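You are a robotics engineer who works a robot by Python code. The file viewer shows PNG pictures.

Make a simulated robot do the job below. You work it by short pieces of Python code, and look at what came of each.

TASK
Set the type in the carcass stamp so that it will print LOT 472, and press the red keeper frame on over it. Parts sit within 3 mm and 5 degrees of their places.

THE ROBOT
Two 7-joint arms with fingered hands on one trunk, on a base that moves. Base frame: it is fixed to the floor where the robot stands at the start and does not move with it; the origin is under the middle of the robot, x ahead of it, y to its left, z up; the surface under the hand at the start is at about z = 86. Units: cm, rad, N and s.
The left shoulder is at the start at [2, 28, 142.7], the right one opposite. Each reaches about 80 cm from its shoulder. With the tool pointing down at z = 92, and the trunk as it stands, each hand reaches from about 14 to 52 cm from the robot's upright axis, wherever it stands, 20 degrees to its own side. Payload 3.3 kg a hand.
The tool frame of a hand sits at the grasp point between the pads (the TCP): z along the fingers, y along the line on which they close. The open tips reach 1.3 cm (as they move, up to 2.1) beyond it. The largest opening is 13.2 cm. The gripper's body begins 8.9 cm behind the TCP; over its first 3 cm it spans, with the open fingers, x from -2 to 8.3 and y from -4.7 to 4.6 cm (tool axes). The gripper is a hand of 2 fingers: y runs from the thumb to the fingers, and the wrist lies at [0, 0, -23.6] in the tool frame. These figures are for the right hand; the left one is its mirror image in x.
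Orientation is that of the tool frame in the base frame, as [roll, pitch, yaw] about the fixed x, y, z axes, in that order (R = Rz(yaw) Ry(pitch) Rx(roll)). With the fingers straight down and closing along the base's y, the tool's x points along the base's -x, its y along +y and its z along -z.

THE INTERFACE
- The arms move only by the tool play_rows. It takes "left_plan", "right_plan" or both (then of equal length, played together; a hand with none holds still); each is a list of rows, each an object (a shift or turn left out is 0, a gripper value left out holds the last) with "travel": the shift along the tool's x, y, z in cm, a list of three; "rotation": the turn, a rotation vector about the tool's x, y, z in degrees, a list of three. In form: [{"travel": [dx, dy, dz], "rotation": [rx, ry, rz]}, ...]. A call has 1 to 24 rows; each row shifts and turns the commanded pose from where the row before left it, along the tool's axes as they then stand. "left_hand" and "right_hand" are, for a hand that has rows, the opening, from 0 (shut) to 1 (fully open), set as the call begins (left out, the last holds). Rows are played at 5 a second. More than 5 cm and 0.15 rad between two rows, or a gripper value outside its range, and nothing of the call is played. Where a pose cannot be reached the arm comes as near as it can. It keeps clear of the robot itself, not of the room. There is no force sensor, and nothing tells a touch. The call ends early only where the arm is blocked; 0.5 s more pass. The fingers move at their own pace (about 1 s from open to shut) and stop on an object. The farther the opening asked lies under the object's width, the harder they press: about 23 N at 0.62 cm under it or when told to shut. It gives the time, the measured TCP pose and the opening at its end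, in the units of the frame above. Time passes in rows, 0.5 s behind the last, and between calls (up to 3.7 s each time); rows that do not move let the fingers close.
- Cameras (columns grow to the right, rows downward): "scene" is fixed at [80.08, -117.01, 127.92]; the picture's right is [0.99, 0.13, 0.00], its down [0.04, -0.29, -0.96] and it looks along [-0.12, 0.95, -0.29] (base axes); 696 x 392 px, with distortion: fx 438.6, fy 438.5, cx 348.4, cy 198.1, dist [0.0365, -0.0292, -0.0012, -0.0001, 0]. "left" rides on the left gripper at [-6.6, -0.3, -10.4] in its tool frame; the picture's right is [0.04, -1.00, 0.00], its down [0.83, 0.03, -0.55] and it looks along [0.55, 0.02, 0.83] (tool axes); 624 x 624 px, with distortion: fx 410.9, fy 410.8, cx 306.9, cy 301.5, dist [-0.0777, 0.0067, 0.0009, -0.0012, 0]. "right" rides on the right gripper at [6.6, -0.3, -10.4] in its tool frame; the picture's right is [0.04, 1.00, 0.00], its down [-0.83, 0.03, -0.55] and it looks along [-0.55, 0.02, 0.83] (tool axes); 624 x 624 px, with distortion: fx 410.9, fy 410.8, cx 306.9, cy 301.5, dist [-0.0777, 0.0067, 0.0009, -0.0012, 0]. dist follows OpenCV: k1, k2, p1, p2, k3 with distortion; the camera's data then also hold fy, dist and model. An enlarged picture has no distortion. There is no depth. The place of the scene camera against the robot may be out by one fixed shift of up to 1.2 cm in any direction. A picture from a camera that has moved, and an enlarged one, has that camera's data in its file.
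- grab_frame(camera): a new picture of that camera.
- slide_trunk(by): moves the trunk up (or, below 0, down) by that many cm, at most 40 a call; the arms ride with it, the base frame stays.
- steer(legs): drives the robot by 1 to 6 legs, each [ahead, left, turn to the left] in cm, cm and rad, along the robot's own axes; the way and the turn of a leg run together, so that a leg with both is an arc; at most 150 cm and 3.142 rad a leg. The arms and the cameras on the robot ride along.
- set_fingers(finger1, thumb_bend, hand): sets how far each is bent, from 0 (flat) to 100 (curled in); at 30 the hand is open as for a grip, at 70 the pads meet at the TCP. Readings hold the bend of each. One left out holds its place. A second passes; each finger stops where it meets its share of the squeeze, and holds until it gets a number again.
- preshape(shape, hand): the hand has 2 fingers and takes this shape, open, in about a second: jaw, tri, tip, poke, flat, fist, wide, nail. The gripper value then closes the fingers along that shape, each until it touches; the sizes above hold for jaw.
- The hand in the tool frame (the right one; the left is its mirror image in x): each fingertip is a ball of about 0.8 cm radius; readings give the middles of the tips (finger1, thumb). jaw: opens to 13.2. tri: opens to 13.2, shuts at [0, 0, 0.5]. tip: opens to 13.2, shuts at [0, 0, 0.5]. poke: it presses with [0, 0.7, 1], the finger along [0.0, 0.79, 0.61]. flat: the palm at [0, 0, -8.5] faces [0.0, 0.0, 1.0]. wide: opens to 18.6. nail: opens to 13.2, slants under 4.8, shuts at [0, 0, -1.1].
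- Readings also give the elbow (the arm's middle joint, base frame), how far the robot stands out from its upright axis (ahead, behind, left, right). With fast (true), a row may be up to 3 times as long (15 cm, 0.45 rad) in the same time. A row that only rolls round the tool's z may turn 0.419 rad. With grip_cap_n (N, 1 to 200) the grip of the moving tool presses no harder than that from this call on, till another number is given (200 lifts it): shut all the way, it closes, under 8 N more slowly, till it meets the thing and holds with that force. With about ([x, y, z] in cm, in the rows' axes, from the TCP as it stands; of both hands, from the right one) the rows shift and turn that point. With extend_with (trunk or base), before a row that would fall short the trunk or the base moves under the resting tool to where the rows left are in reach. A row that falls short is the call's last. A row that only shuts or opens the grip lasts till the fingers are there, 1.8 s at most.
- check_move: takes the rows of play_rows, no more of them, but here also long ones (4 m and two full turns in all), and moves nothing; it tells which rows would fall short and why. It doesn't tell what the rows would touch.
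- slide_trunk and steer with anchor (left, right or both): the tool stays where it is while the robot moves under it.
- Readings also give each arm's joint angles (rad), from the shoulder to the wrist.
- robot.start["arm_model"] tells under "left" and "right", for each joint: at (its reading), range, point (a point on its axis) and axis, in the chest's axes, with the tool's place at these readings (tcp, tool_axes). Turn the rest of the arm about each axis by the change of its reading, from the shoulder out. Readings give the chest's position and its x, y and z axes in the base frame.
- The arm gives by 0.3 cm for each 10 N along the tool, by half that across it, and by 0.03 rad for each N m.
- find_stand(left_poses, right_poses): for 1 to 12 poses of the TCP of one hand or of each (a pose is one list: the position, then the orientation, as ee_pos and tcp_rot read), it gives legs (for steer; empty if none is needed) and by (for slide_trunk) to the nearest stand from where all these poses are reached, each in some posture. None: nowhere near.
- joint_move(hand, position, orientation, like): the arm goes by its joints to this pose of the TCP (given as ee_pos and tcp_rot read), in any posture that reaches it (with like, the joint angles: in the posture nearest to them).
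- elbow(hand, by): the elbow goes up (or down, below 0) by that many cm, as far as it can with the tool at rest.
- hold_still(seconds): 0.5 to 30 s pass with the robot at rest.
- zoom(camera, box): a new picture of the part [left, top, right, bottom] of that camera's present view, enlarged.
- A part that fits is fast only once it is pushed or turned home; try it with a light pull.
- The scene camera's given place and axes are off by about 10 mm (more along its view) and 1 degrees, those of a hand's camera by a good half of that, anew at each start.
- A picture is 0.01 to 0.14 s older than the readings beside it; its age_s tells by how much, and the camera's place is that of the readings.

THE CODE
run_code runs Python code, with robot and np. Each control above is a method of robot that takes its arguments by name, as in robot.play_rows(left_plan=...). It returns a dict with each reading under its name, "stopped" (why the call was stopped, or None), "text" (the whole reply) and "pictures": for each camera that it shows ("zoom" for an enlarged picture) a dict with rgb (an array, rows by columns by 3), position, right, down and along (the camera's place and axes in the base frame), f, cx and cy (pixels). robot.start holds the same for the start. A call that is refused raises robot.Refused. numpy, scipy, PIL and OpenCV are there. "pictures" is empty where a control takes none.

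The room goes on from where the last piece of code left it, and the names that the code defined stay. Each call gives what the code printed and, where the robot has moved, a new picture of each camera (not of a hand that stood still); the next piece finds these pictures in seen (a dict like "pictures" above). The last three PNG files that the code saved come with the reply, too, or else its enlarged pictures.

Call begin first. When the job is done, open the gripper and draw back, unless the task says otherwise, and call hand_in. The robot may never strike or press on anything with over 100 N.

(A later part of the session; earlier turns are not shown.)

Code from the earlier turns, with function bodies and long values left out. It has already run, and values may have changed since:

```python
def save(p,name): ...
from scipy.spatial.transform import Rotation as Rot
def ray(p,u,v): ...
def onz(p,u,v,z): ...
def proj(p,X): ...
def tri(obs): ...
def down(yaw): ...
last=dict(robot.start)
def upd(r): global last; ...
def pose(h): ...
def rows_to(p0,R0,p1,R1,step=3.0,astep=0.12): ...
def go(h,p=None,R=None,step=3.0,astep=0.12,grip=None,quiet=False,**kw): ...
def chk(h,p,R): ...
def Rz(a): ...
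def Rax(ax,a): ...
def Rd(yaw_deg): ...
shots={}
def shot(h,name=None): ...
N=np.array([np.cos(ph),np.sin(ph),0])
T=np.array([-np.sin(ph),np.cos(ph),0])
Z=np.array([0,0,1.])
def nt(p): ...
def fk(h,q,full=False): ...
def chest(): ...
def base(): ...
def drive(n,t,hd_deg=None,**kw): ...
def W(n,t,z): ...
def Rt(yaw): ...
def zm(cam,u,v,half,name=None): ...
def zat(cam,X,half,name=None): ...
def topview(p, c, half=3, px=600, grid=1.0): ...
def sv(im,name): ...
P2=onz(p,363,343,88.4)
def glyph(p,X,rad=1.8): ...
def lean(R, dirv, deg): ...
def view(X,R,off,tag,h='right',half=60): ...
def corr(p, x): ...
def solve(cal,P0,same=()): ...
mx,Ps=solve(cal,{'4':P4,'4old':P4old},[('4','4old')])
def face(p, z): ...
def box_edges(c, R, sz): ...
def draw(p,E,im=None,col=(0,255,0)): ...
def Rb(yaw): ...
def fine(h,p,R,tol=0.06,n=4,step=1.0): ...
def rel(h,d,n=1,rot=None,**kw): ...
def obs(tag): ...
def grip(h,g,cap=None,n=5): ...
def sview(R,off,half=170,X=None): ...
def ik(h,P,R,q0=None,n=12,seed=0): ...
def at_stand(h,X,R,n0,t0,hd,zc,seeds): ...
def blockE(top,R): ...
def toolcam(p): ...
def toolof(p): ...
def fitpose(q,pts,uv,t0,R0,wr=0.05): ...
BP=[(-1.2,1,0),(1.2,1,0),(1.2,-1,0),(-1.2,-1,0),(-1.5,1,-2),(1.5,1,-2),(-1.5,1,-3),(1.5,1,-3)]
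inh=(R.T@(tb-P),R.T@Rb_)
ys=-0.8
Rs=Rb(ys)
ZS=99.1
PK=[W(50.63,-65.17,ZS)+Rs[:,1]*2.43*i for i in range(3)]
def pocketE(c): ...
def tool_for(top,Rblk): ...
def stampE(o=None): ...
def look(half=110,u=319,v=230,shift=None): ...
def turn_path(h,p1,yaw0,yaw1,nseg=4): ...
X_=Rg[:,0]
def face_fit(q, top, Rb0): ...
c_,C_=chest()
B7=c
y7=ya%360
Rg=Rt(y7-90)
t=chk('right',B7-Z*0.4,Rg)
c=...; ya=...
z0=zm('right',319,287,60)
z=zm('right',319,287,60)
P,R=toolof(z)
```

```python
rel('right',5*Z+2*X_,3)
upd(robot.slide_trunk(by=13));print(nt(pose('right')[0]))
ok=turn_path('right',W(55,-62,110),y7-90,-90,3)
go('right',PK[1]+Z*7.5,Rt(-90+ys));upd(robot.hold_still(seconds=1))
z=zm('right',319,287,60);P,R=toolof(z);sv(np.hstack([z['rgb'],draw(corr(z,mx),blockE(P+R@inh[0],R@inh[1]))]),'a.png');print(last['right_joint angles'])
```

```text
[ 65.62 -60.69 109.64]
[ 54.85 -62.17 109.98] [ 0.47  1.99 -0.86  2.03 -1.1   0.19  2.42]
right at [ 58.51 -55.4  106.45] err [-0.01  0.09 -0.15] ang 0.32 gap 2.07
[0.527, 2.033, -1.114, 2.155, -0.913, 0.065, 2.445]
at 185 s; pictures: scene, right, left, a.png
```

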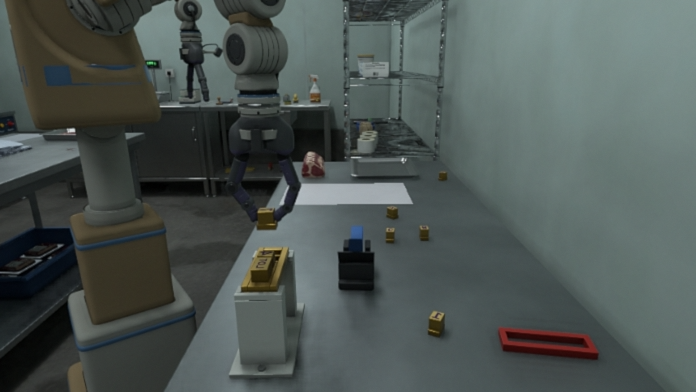

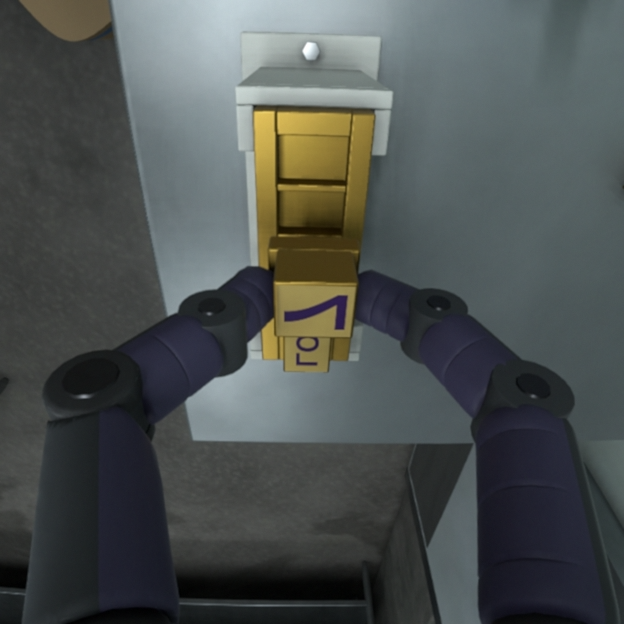

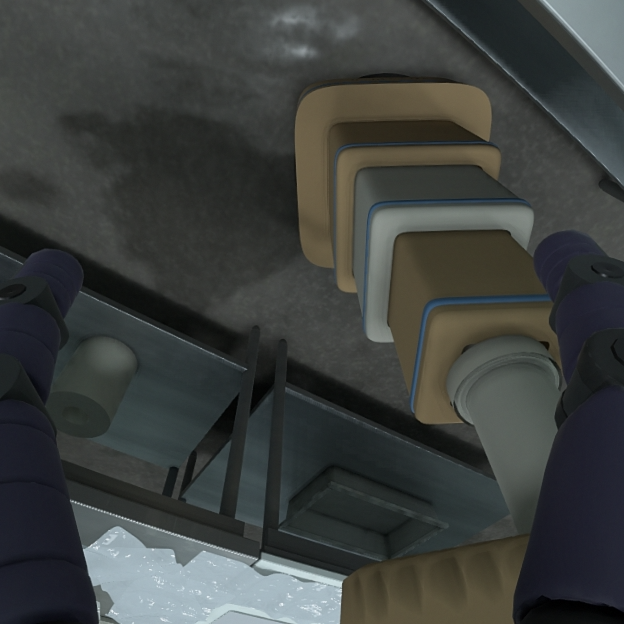

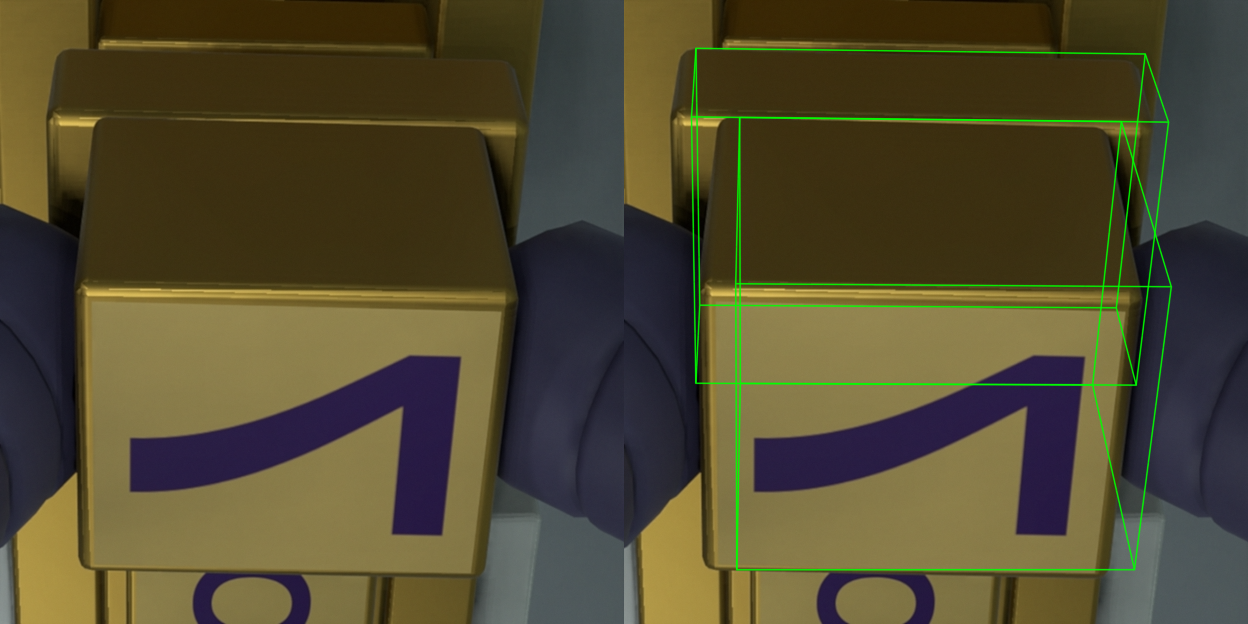

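```python
def refit(z,uv):
    global inh
    P,R=toolof(z)
    tb,Rb_=fitpose(corr(z,mx),BP,uv,P+R@inh[0],R@inh[1])
    inh=(R.T@(tb-P),R.T@Rb_);print(inh[0],np.degrees(Rot.from_matrix(inh[1]@np.array([[0,1,0],[1,0,0],[0,0,-1.]]).T).as_rotvec()))
refit(z,[(76,281),(519,291),(486,579),(78,571),(46,111),(529,123),(56,46),(514,59)])
PK=[W(50.72,-65.3,ZS)+Rs[:,1]*2.43*i for i in range(3)]
Pt,Rt_=tool_for(PK[1]+Z*5.6+T*0.15,Rs)
go('right',Pt,Rt_,step=1);upd(robot.hold_still(seconds=1))
z,s=look(90,316,230)
```

```text
res px [-1. -1.  0. -1. -1.  1.  1.  0. -0.  2.  2.  2.  1. -1. -2. -2.]
[-0.07 -0.08 -0.52] [-0.   -0.26  0.48]
right at [ 58.67 -55.33 104.29] err [-0.    0.05  0.11] ang 0.35 gap 2.07
block bottom by reading [ 50.7  -62.72 101.98]
at 187 s; pictures: scene, right, a.png, b.png
```

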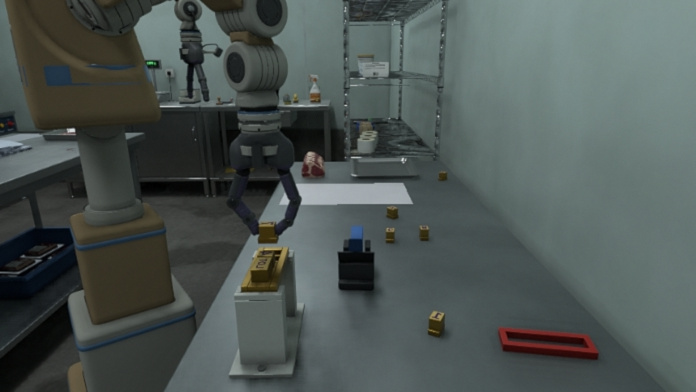

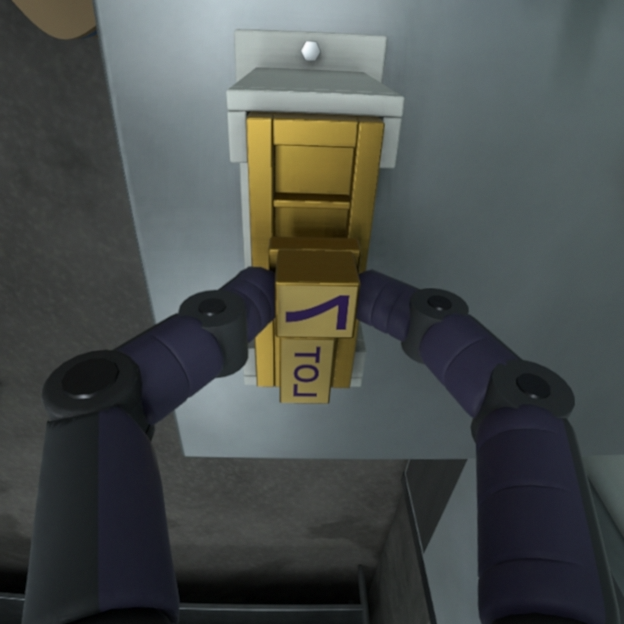

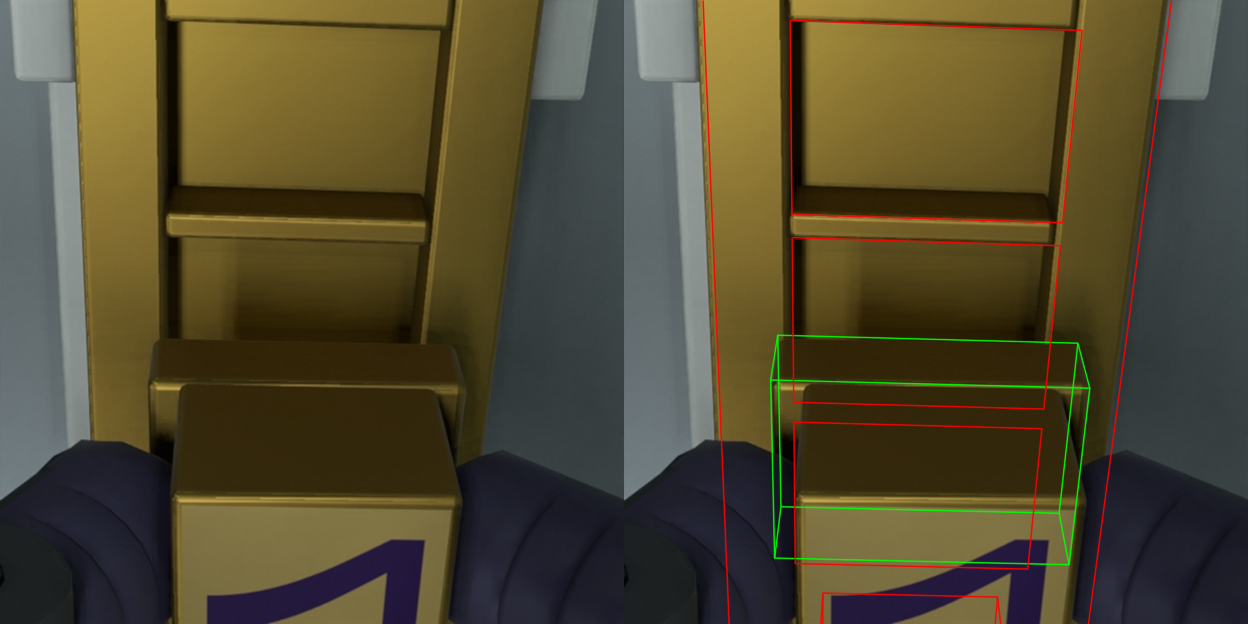

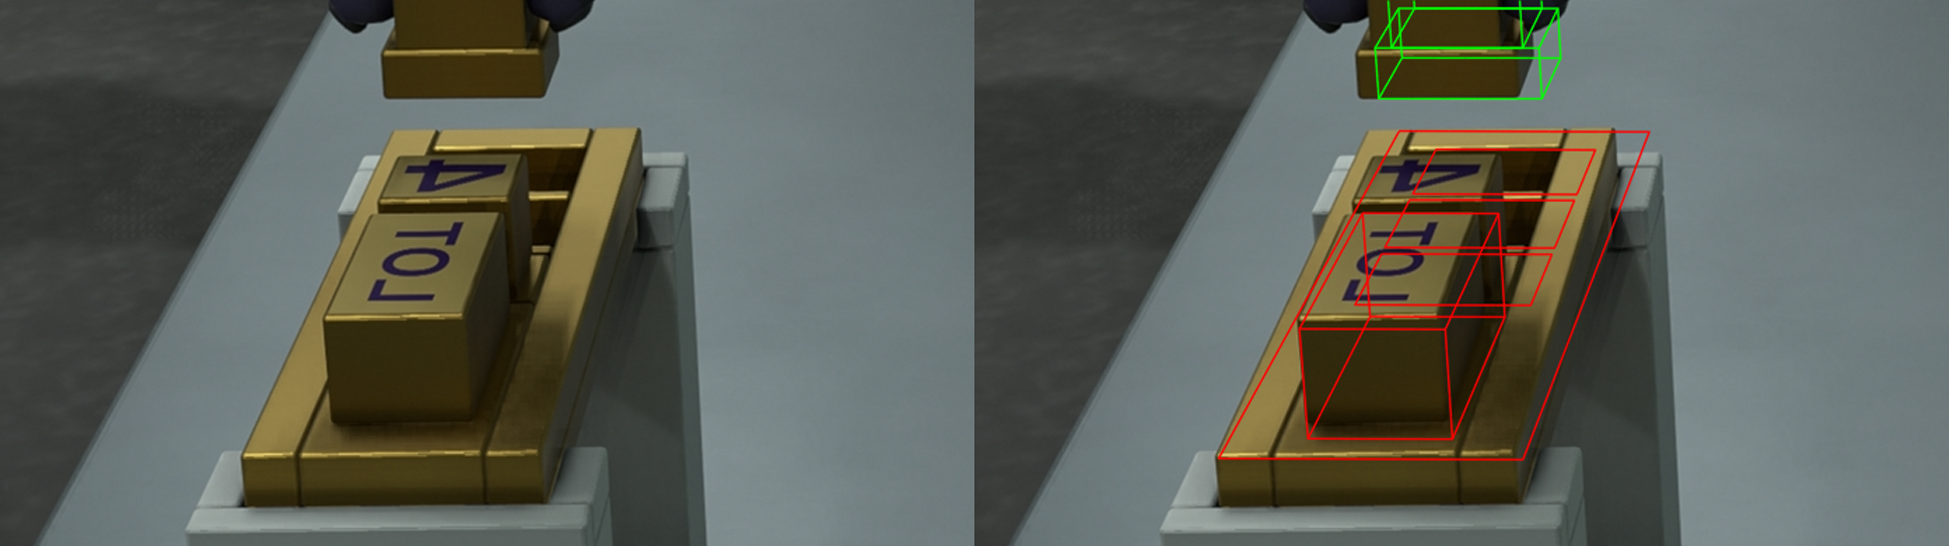

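```python
rel('right',-2.5*Z-0.07*N-0.05*T,6);upd(robot.hold_still(seconds=1))
z,s=look(70,316,250)
```

```text
block bottom by reading [ 50.49 -62.78  99.32]
at 190 s; pictures: scene, right, a.png, b.png
```

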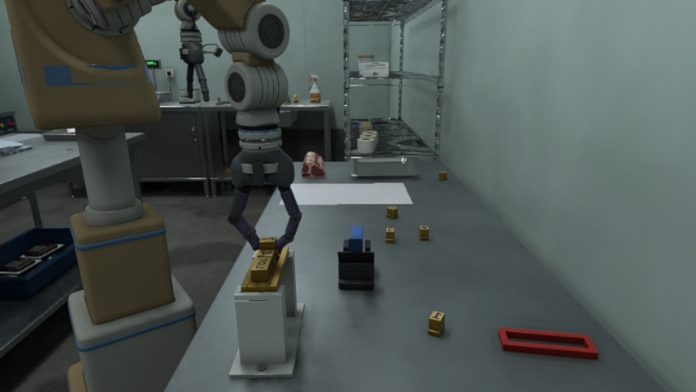

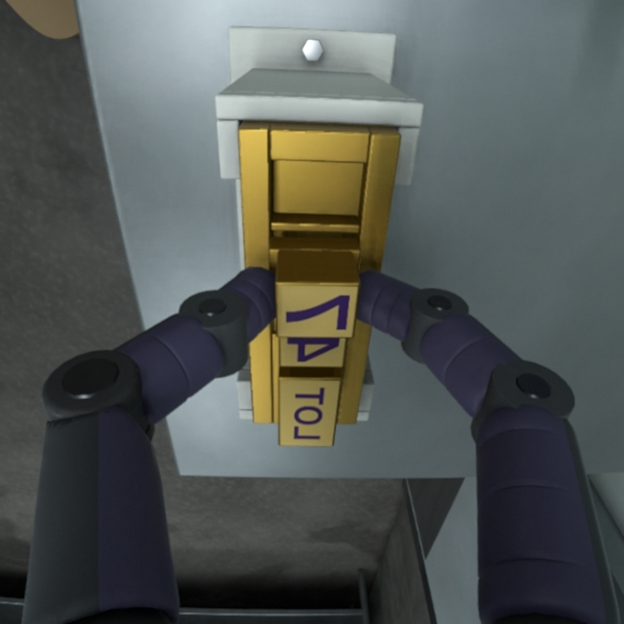

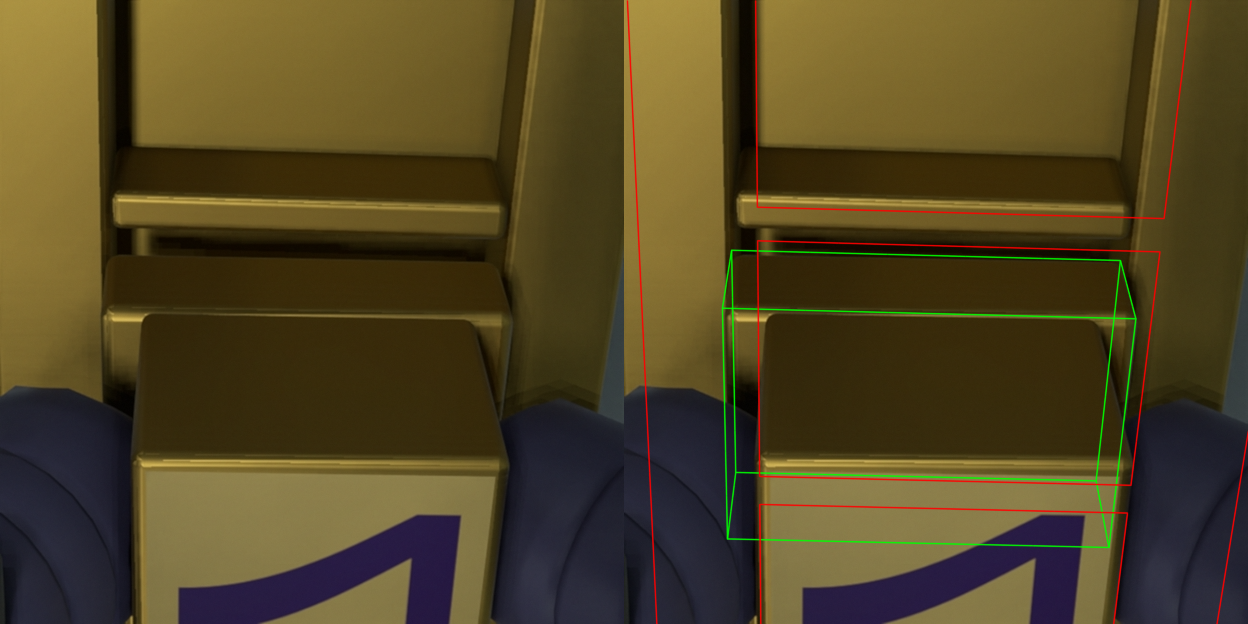

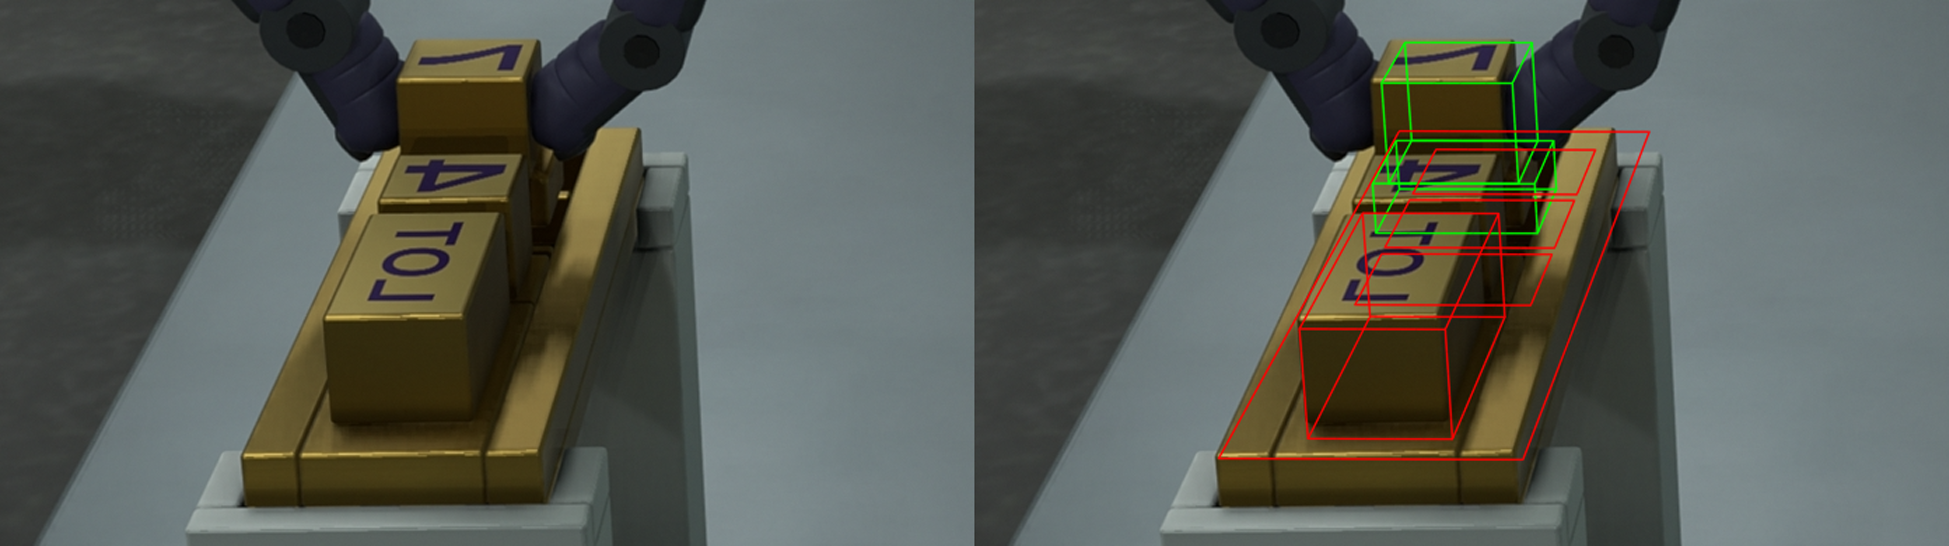

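```python
rel('right',-0.25*Z+0.04*N,2);upd(robot.hold_still(seconds=0.5));z0=zm('right',316,250,70)
rel('right',-0.4*Z,3);upd(robot.hold_still(seconds=0.5))
z,s=look(70,316,250)
sv(np.hstack([z0['rgb'],z['rgb']]),'a.png')
```

```text
block bottom by reading [ 50.75 -62.84  98.71]
at 192 s; pictures: scene, right, b.png, a.png
```

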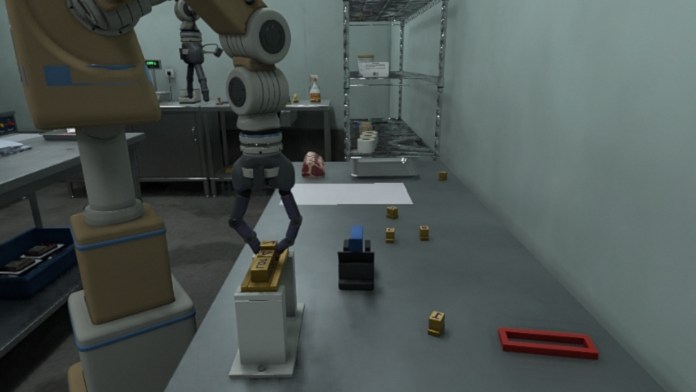

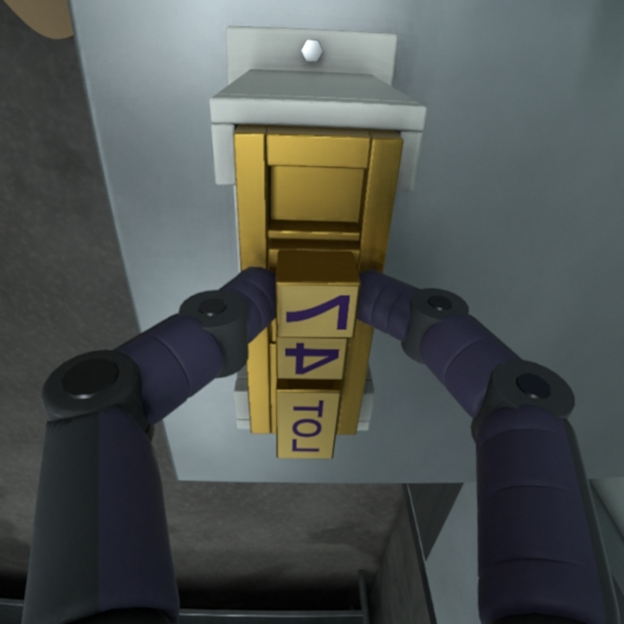

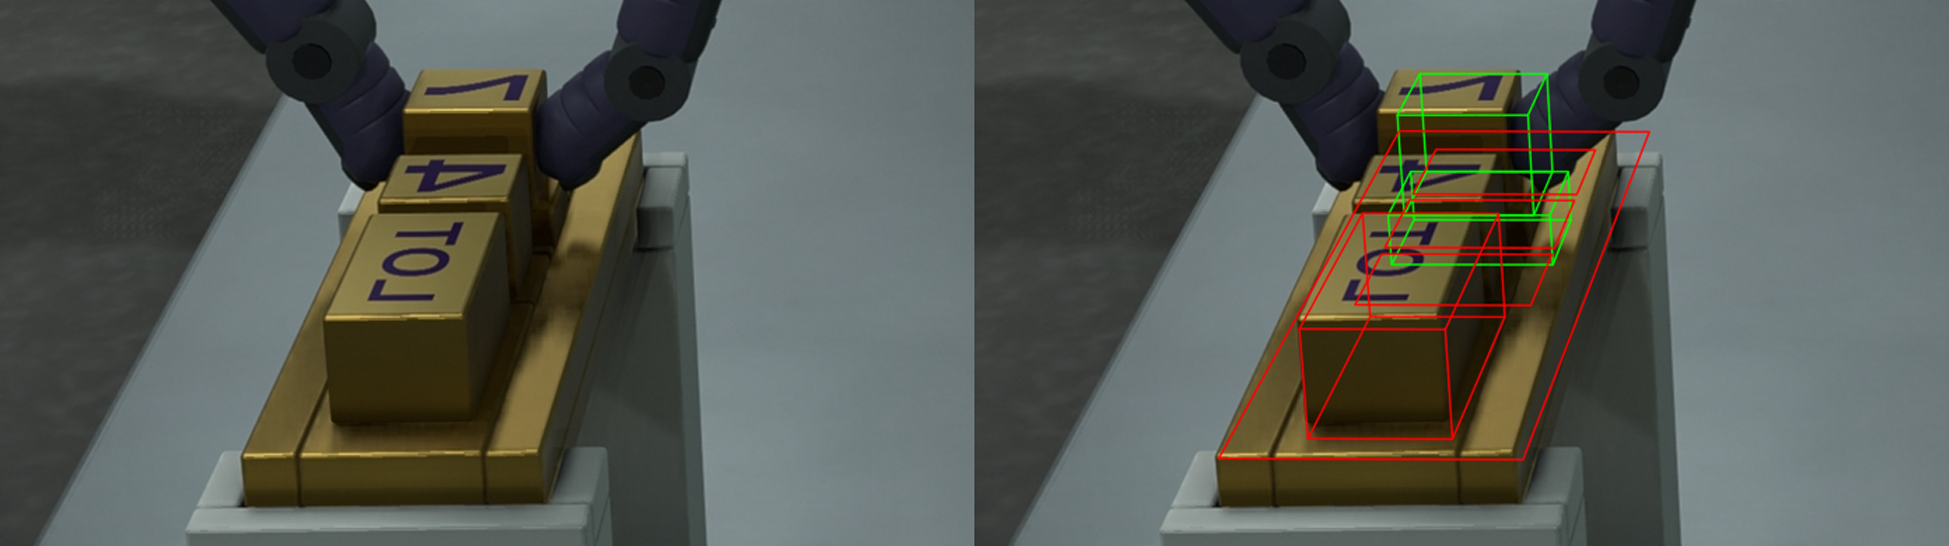

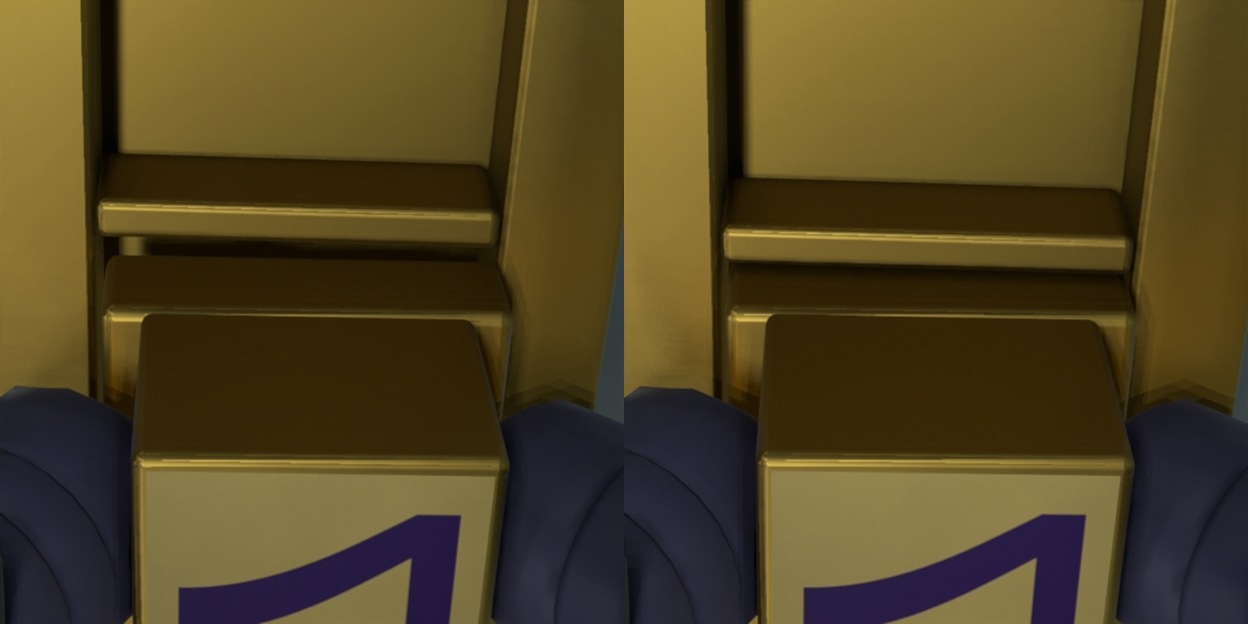

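```python
rel('right',-0.4*Z-0.02*N,3);upd(robot.hold_still(seconds=0.5));z0=zm('right',316,250,70)
rel('right',-0.4*Z,3);upd(robot.hold_still(seconds=0.5))
z,s=look(70,316,250)
sv(np.hstack([z0['rgb'],z['rgb']]),'a.png')
```

```text
block bottom by reading [ 50.62 -62.74  98.05]
at 195 s; pictures: scene, right, b.png, a.png
```

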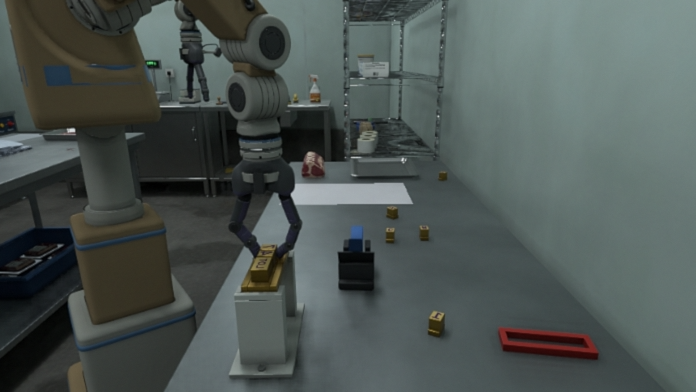

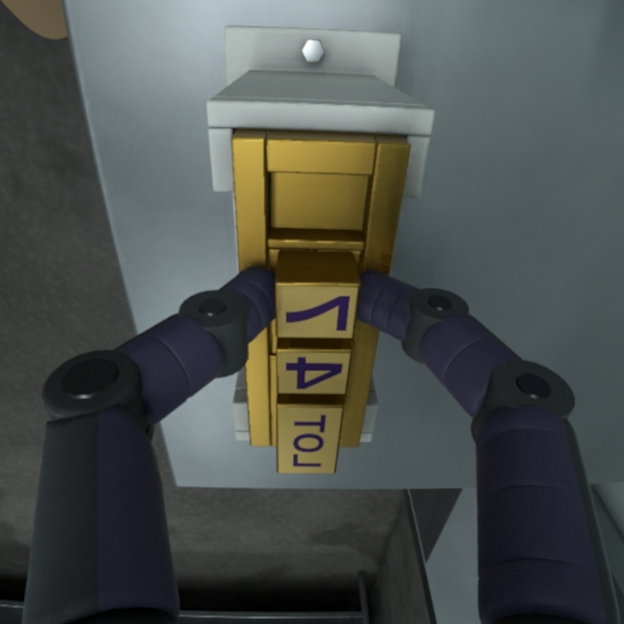

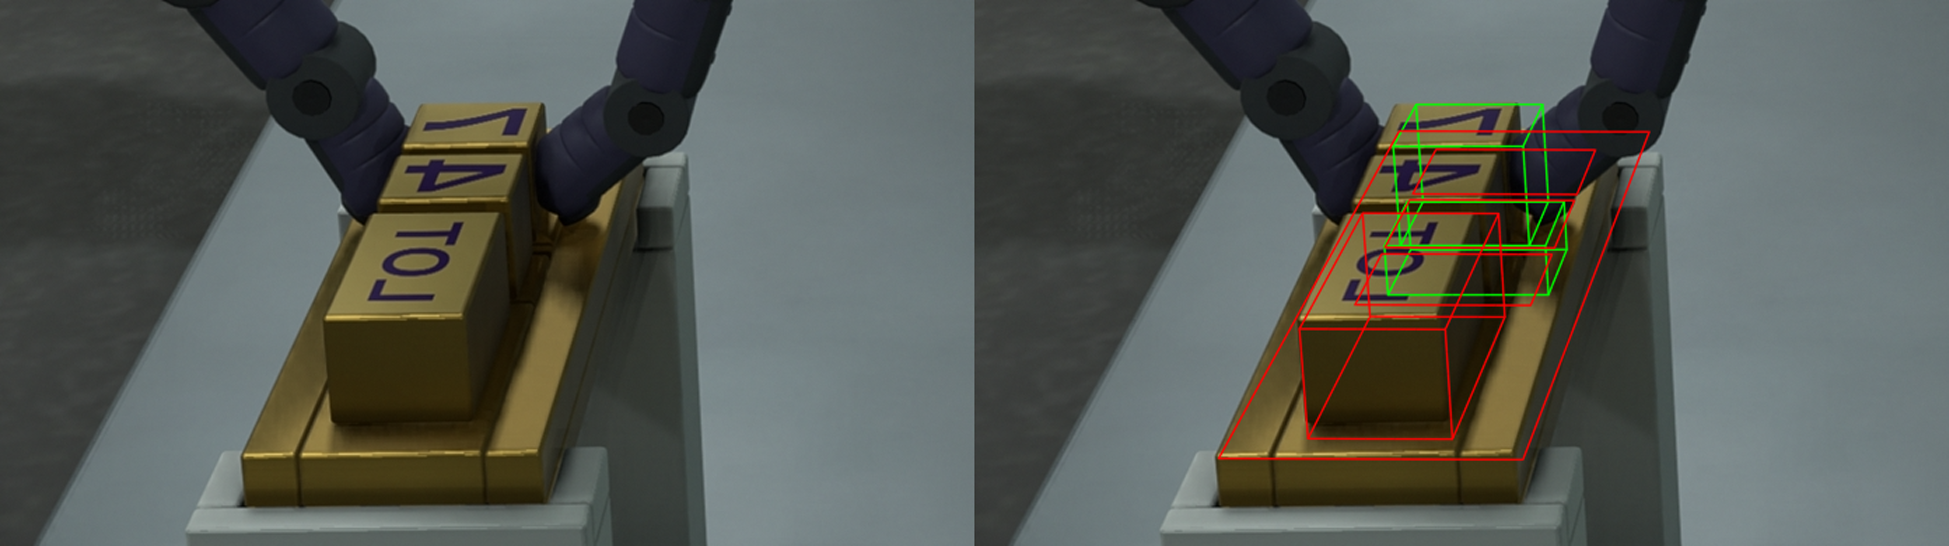

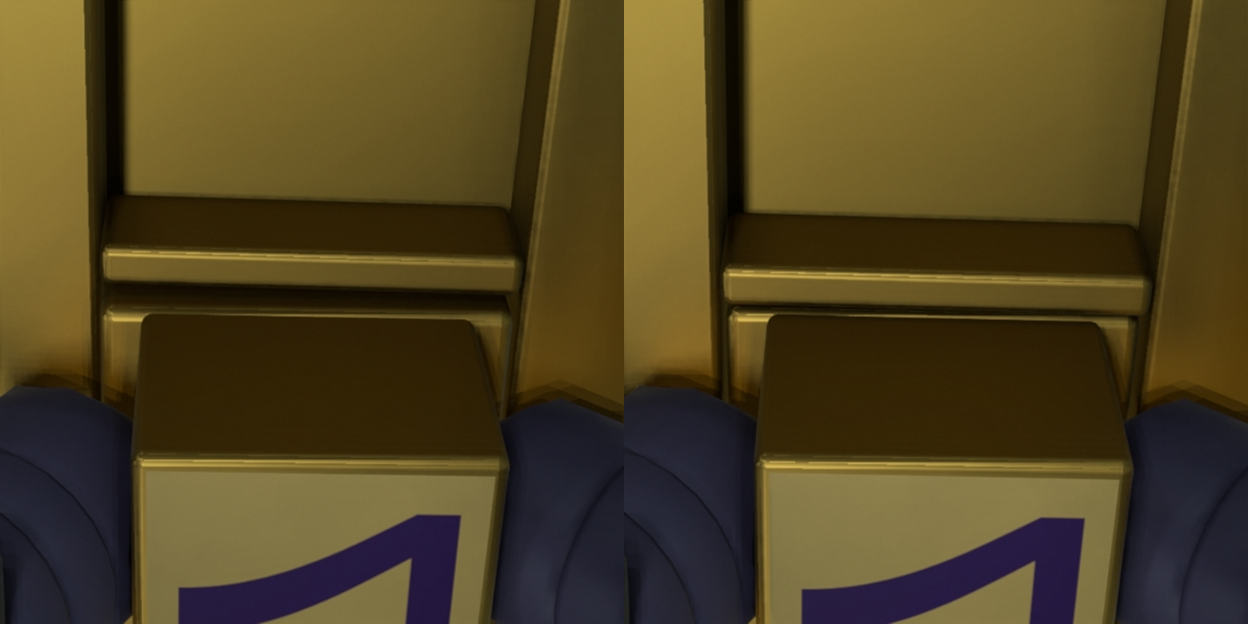

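```python
grip('right',0.33,n=5)
rel('right',7*Z,6);upd(robot.hold_still(seconds=0.5))
z=zat('right',PK[1],150);save(z,'a.png')
go('right',W(58,-50,116),Rt(-60))
print(base(),last['right_joint angles'])
drive(7,-25,97.6)
print(nt(pose('right')[0]))
```

```text
gap 4.3 [[0.0, 2.94, 0.53], [-0.01, -3.04, 0.5]]
right at [ 64.21 -41.86 116.09] err [0.11 0.03 0.09] ang 0.52 gap 4.27
[ 10.4  -24.61   0.75] [-0.216, 2.089, 0.051, 2.054, -1.161, 0.358, 2.297]
base n,t [  7.18 -24.92] hd 96.94445893613529
[ 56.63   2.02 116.11]
at 204 s; pictures: scene, right, left, a.png
```

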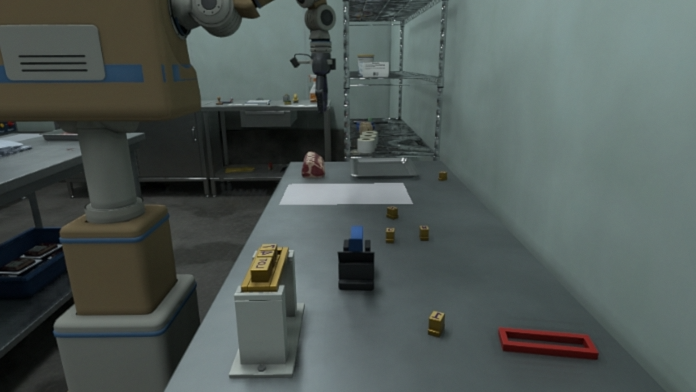

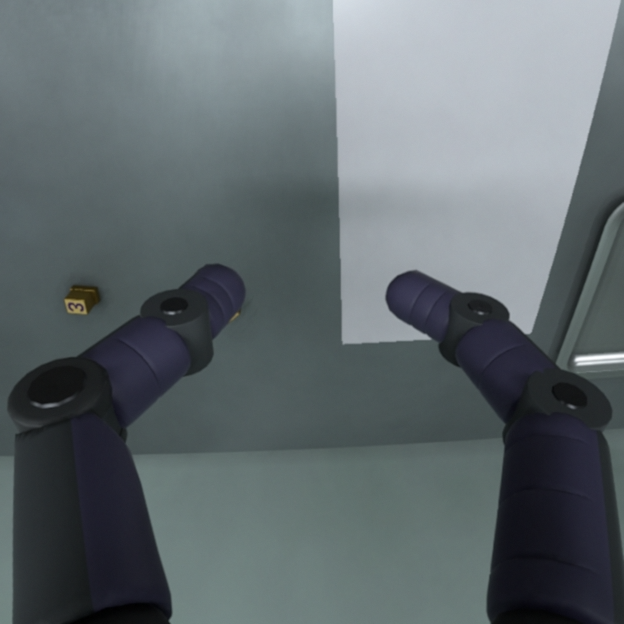

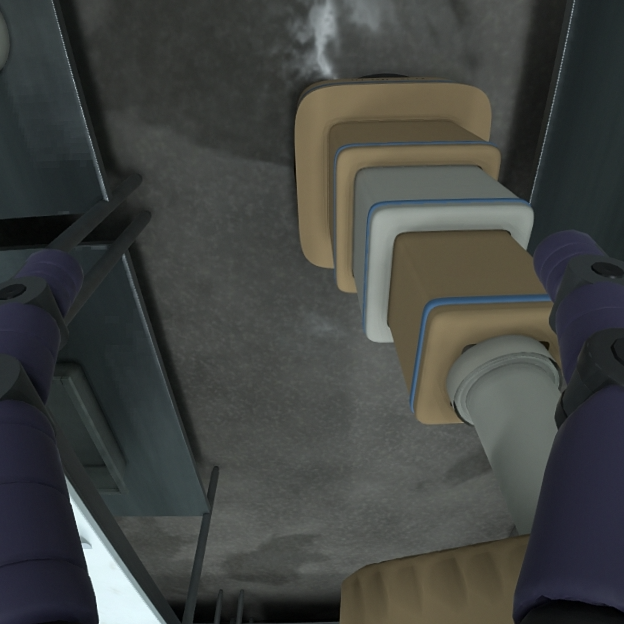

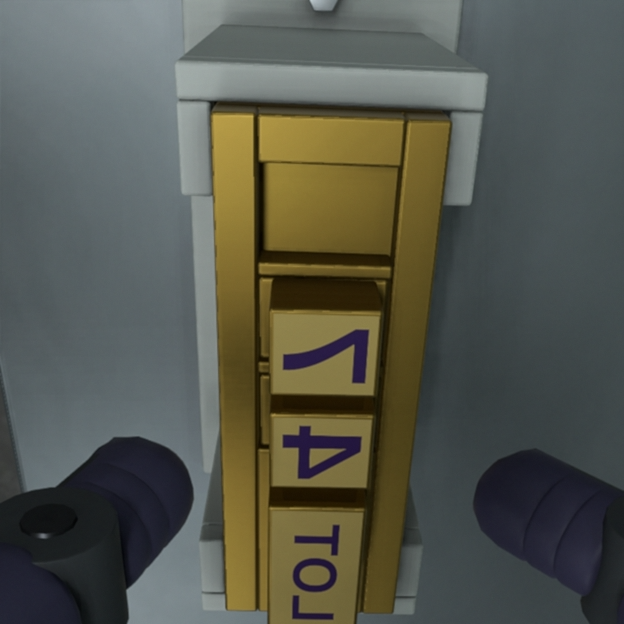

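```python
drive(10,18,97.6)
drive(19,18)
upd(robot.slide_trunk(by=-11))
q=corr(shots['z2a'],mx);B2,y2=face_fit(q,onz(q,*glyph(shots['z2a'],P2,2.5),89.04),Rb(40))
q=corr(shots['r2'],mx)
for a in [(110,360),(300,364),(520,367)]: print('wall',nt(onz(q,*a,86.04)))
U=Rb(y2)[:,0];Rg=lean(Rt(y2),-U,25)
p1=B2-Rg[:,2]*13
print(nt(p1),chk('right',p1,Rg))
c_,C_=chest()
for X in (p1,B2-0.5*Z):
    print([(round(m,2),q) for m,q in ik('right',C_.T@(X-c_),C_.T@Rg,last['right_joint angles'],n=4)])
```

```text
base n,t [10.26 18.58] hd 97.86119140834461
base n,t [18.32 18.08] hd 97.97578296737078
face [99.48 32.07 89.04] size 2.18 1.8 yaw 38.4
wall [105.28  -0.79  86.04]
wall [105.53  24.58  86.04]
wall [105.97  54.9   86.04]
[ 95.18  28.65 100.82] every row is in reach
right fingertips at the last pose, as now bent (base frame): [[88.5, 43.2, 100.3], [92.8, 39.0, 100.3]]
[(np.float64(0.36), array([ 0.83,  2.21, -1.55,  1.68, -0.53,  0.12,  0.59]))]
[(np.float64(0.81), array([ 0.11,  1.76, -1.45,  1.24,  0.05,  0.18,  0.9 ]))]
at 212 s; pictures: scene, right, left
```

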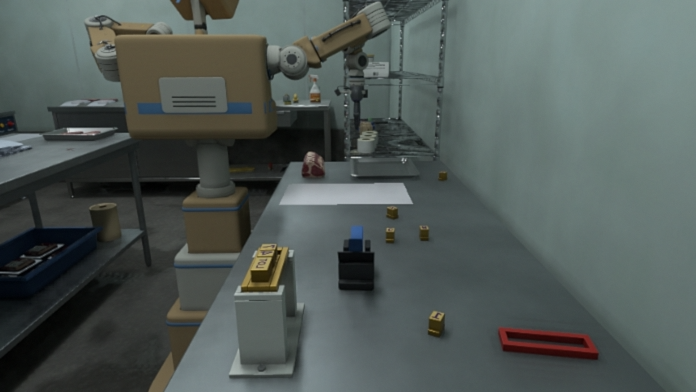

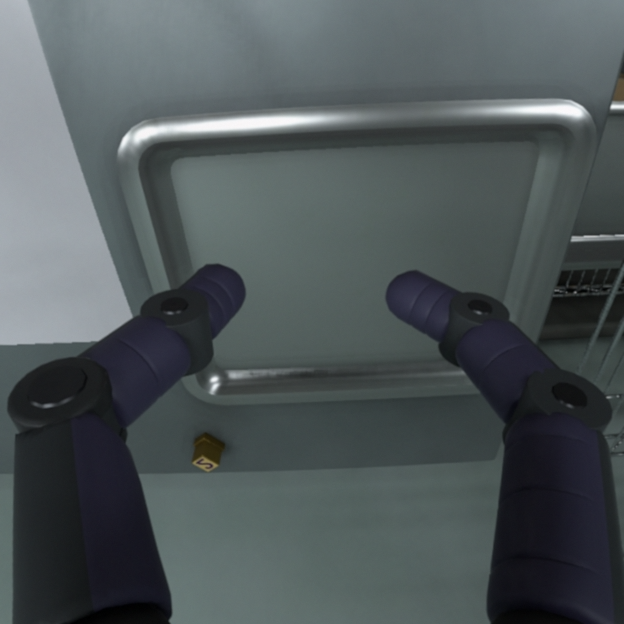

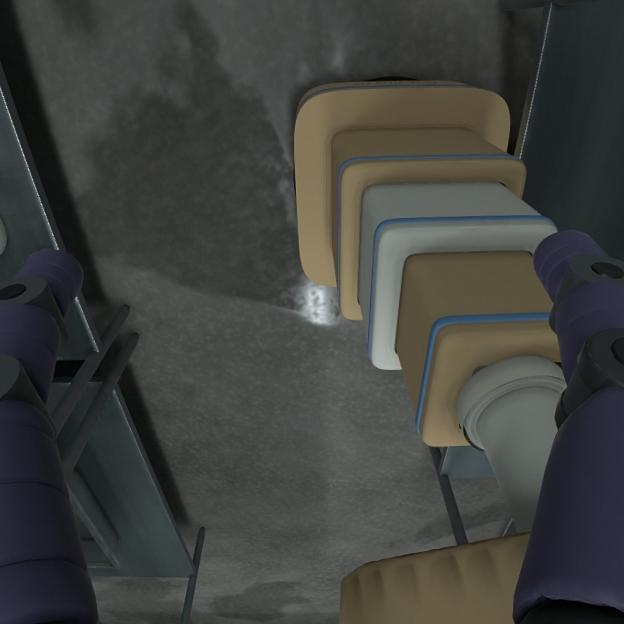

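```python
go('right',p1,Rg,grip=0.29);upd(robot.hold_still(seconds=0.5))
z=zat('right',B2,60);q=corr(z,mx);B2,y2=face_fit(q,B2,Rb(y2));im1=draw(q,blockE(B2,Rb(y2)))
U=Rb(y2)[:,0];Rg=lean(Rt(y2),-U,25)
G=B2-1.0*Z-Rg[:,2]*0.5
go('right',G-Rg[:,2]*4,Rg,step=2);upd(robot.hold_still(seconds=1))
z=zat('right',B2,70);q=corr(z,mx);c,ya=face_fit(q,B2,Rb(y2));sv(np.hstack([im1,draw(q,blockE(c,Rb(ya)))]),'a.png')
P,R=toolof(z);print('grip point in tool',R.T@(c-Z-P),last['right_joint angles'])
s=robot.zoom(camera='scene',box=[370,100,510,200])['pictures']['zoom'];save(s,'b.png')
```

```text
right at [ 90.46  40.97 100.87] err [-0.09 -0.02  0.05] ang 0.29 gap 3.88
face [99.52 32.57 89.04] size 2.19 1.81 yaw 38.4
right at [92.83 44.2  92.04] err [-0.19  0.12 -0.08] ang 0.18 gap 3.88
face [99.73 32.59 89.04] size 2.22 1.84 yaw 38.4
grip point in tool [-0.14 -0.28  4.63] [0.749, 1.923, -1.726, 1.429, -0.276, 0.119, 0.66]
at 217 s; pictures: scene, right, a.png, b.png
```

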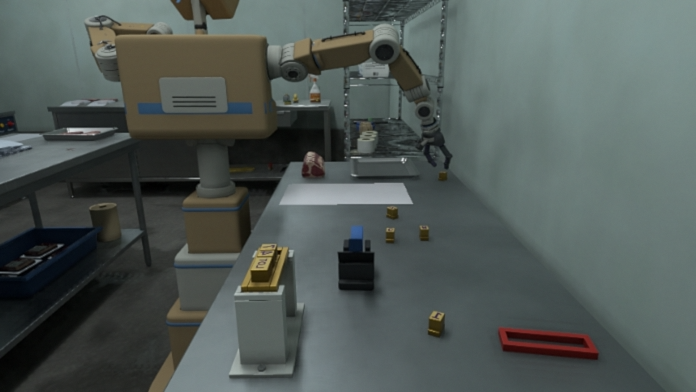

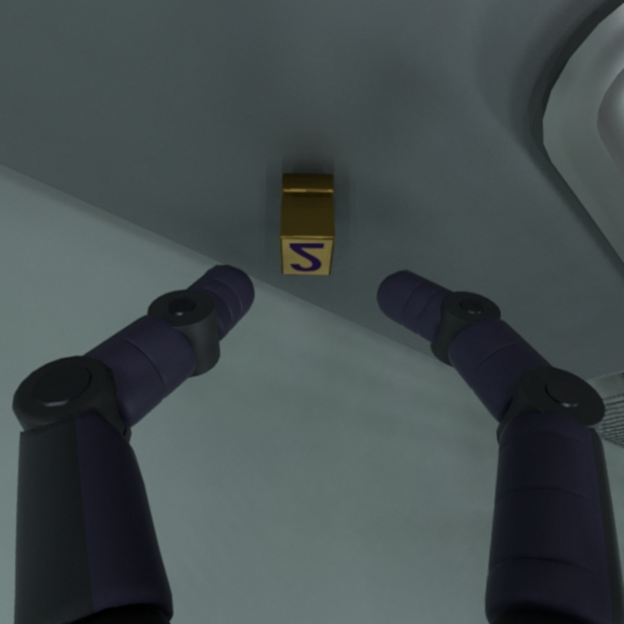

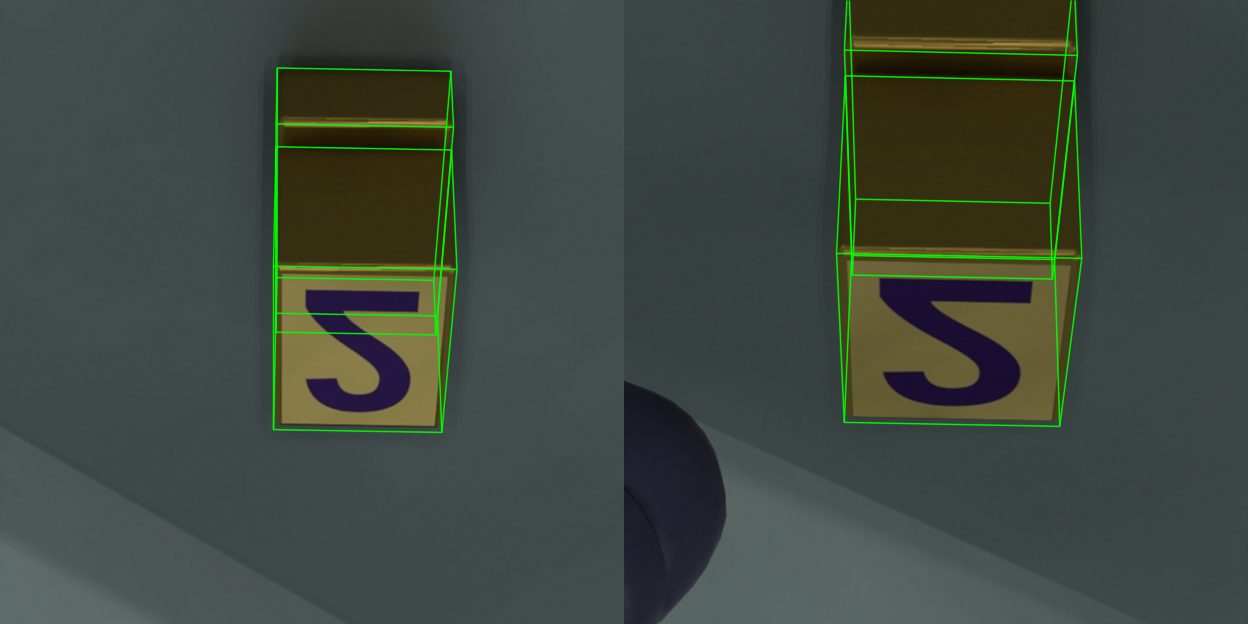

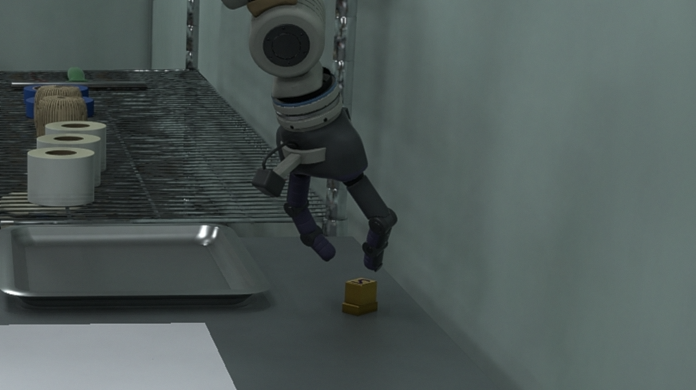

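```python
rel('right',R@np.array([-0.1,-0.26,0]),1);rel('right',R@np.array([0,0,4.1]),5);upd(robot.hold_still(seconds=0.5))
z0=zm('right',319,280,80)
grip('right',0.0,cap=18,n=8)
rel('right',2*Z,3);upd(robot.hold_still(seconds=0.5))
z=zm('right',319,280,80);sv(np.hstack([z0['rgb'],z['rgb']]),'a.png')
print(nt(pose('right')[0]))
```

```text
gap 1.64 [[0.04, 1.49, 0.54], [-0.05, -1.51, 0.45]]
[99.65 32.56 90.45]
at 224 s; pictures: scene, right, a.png
```

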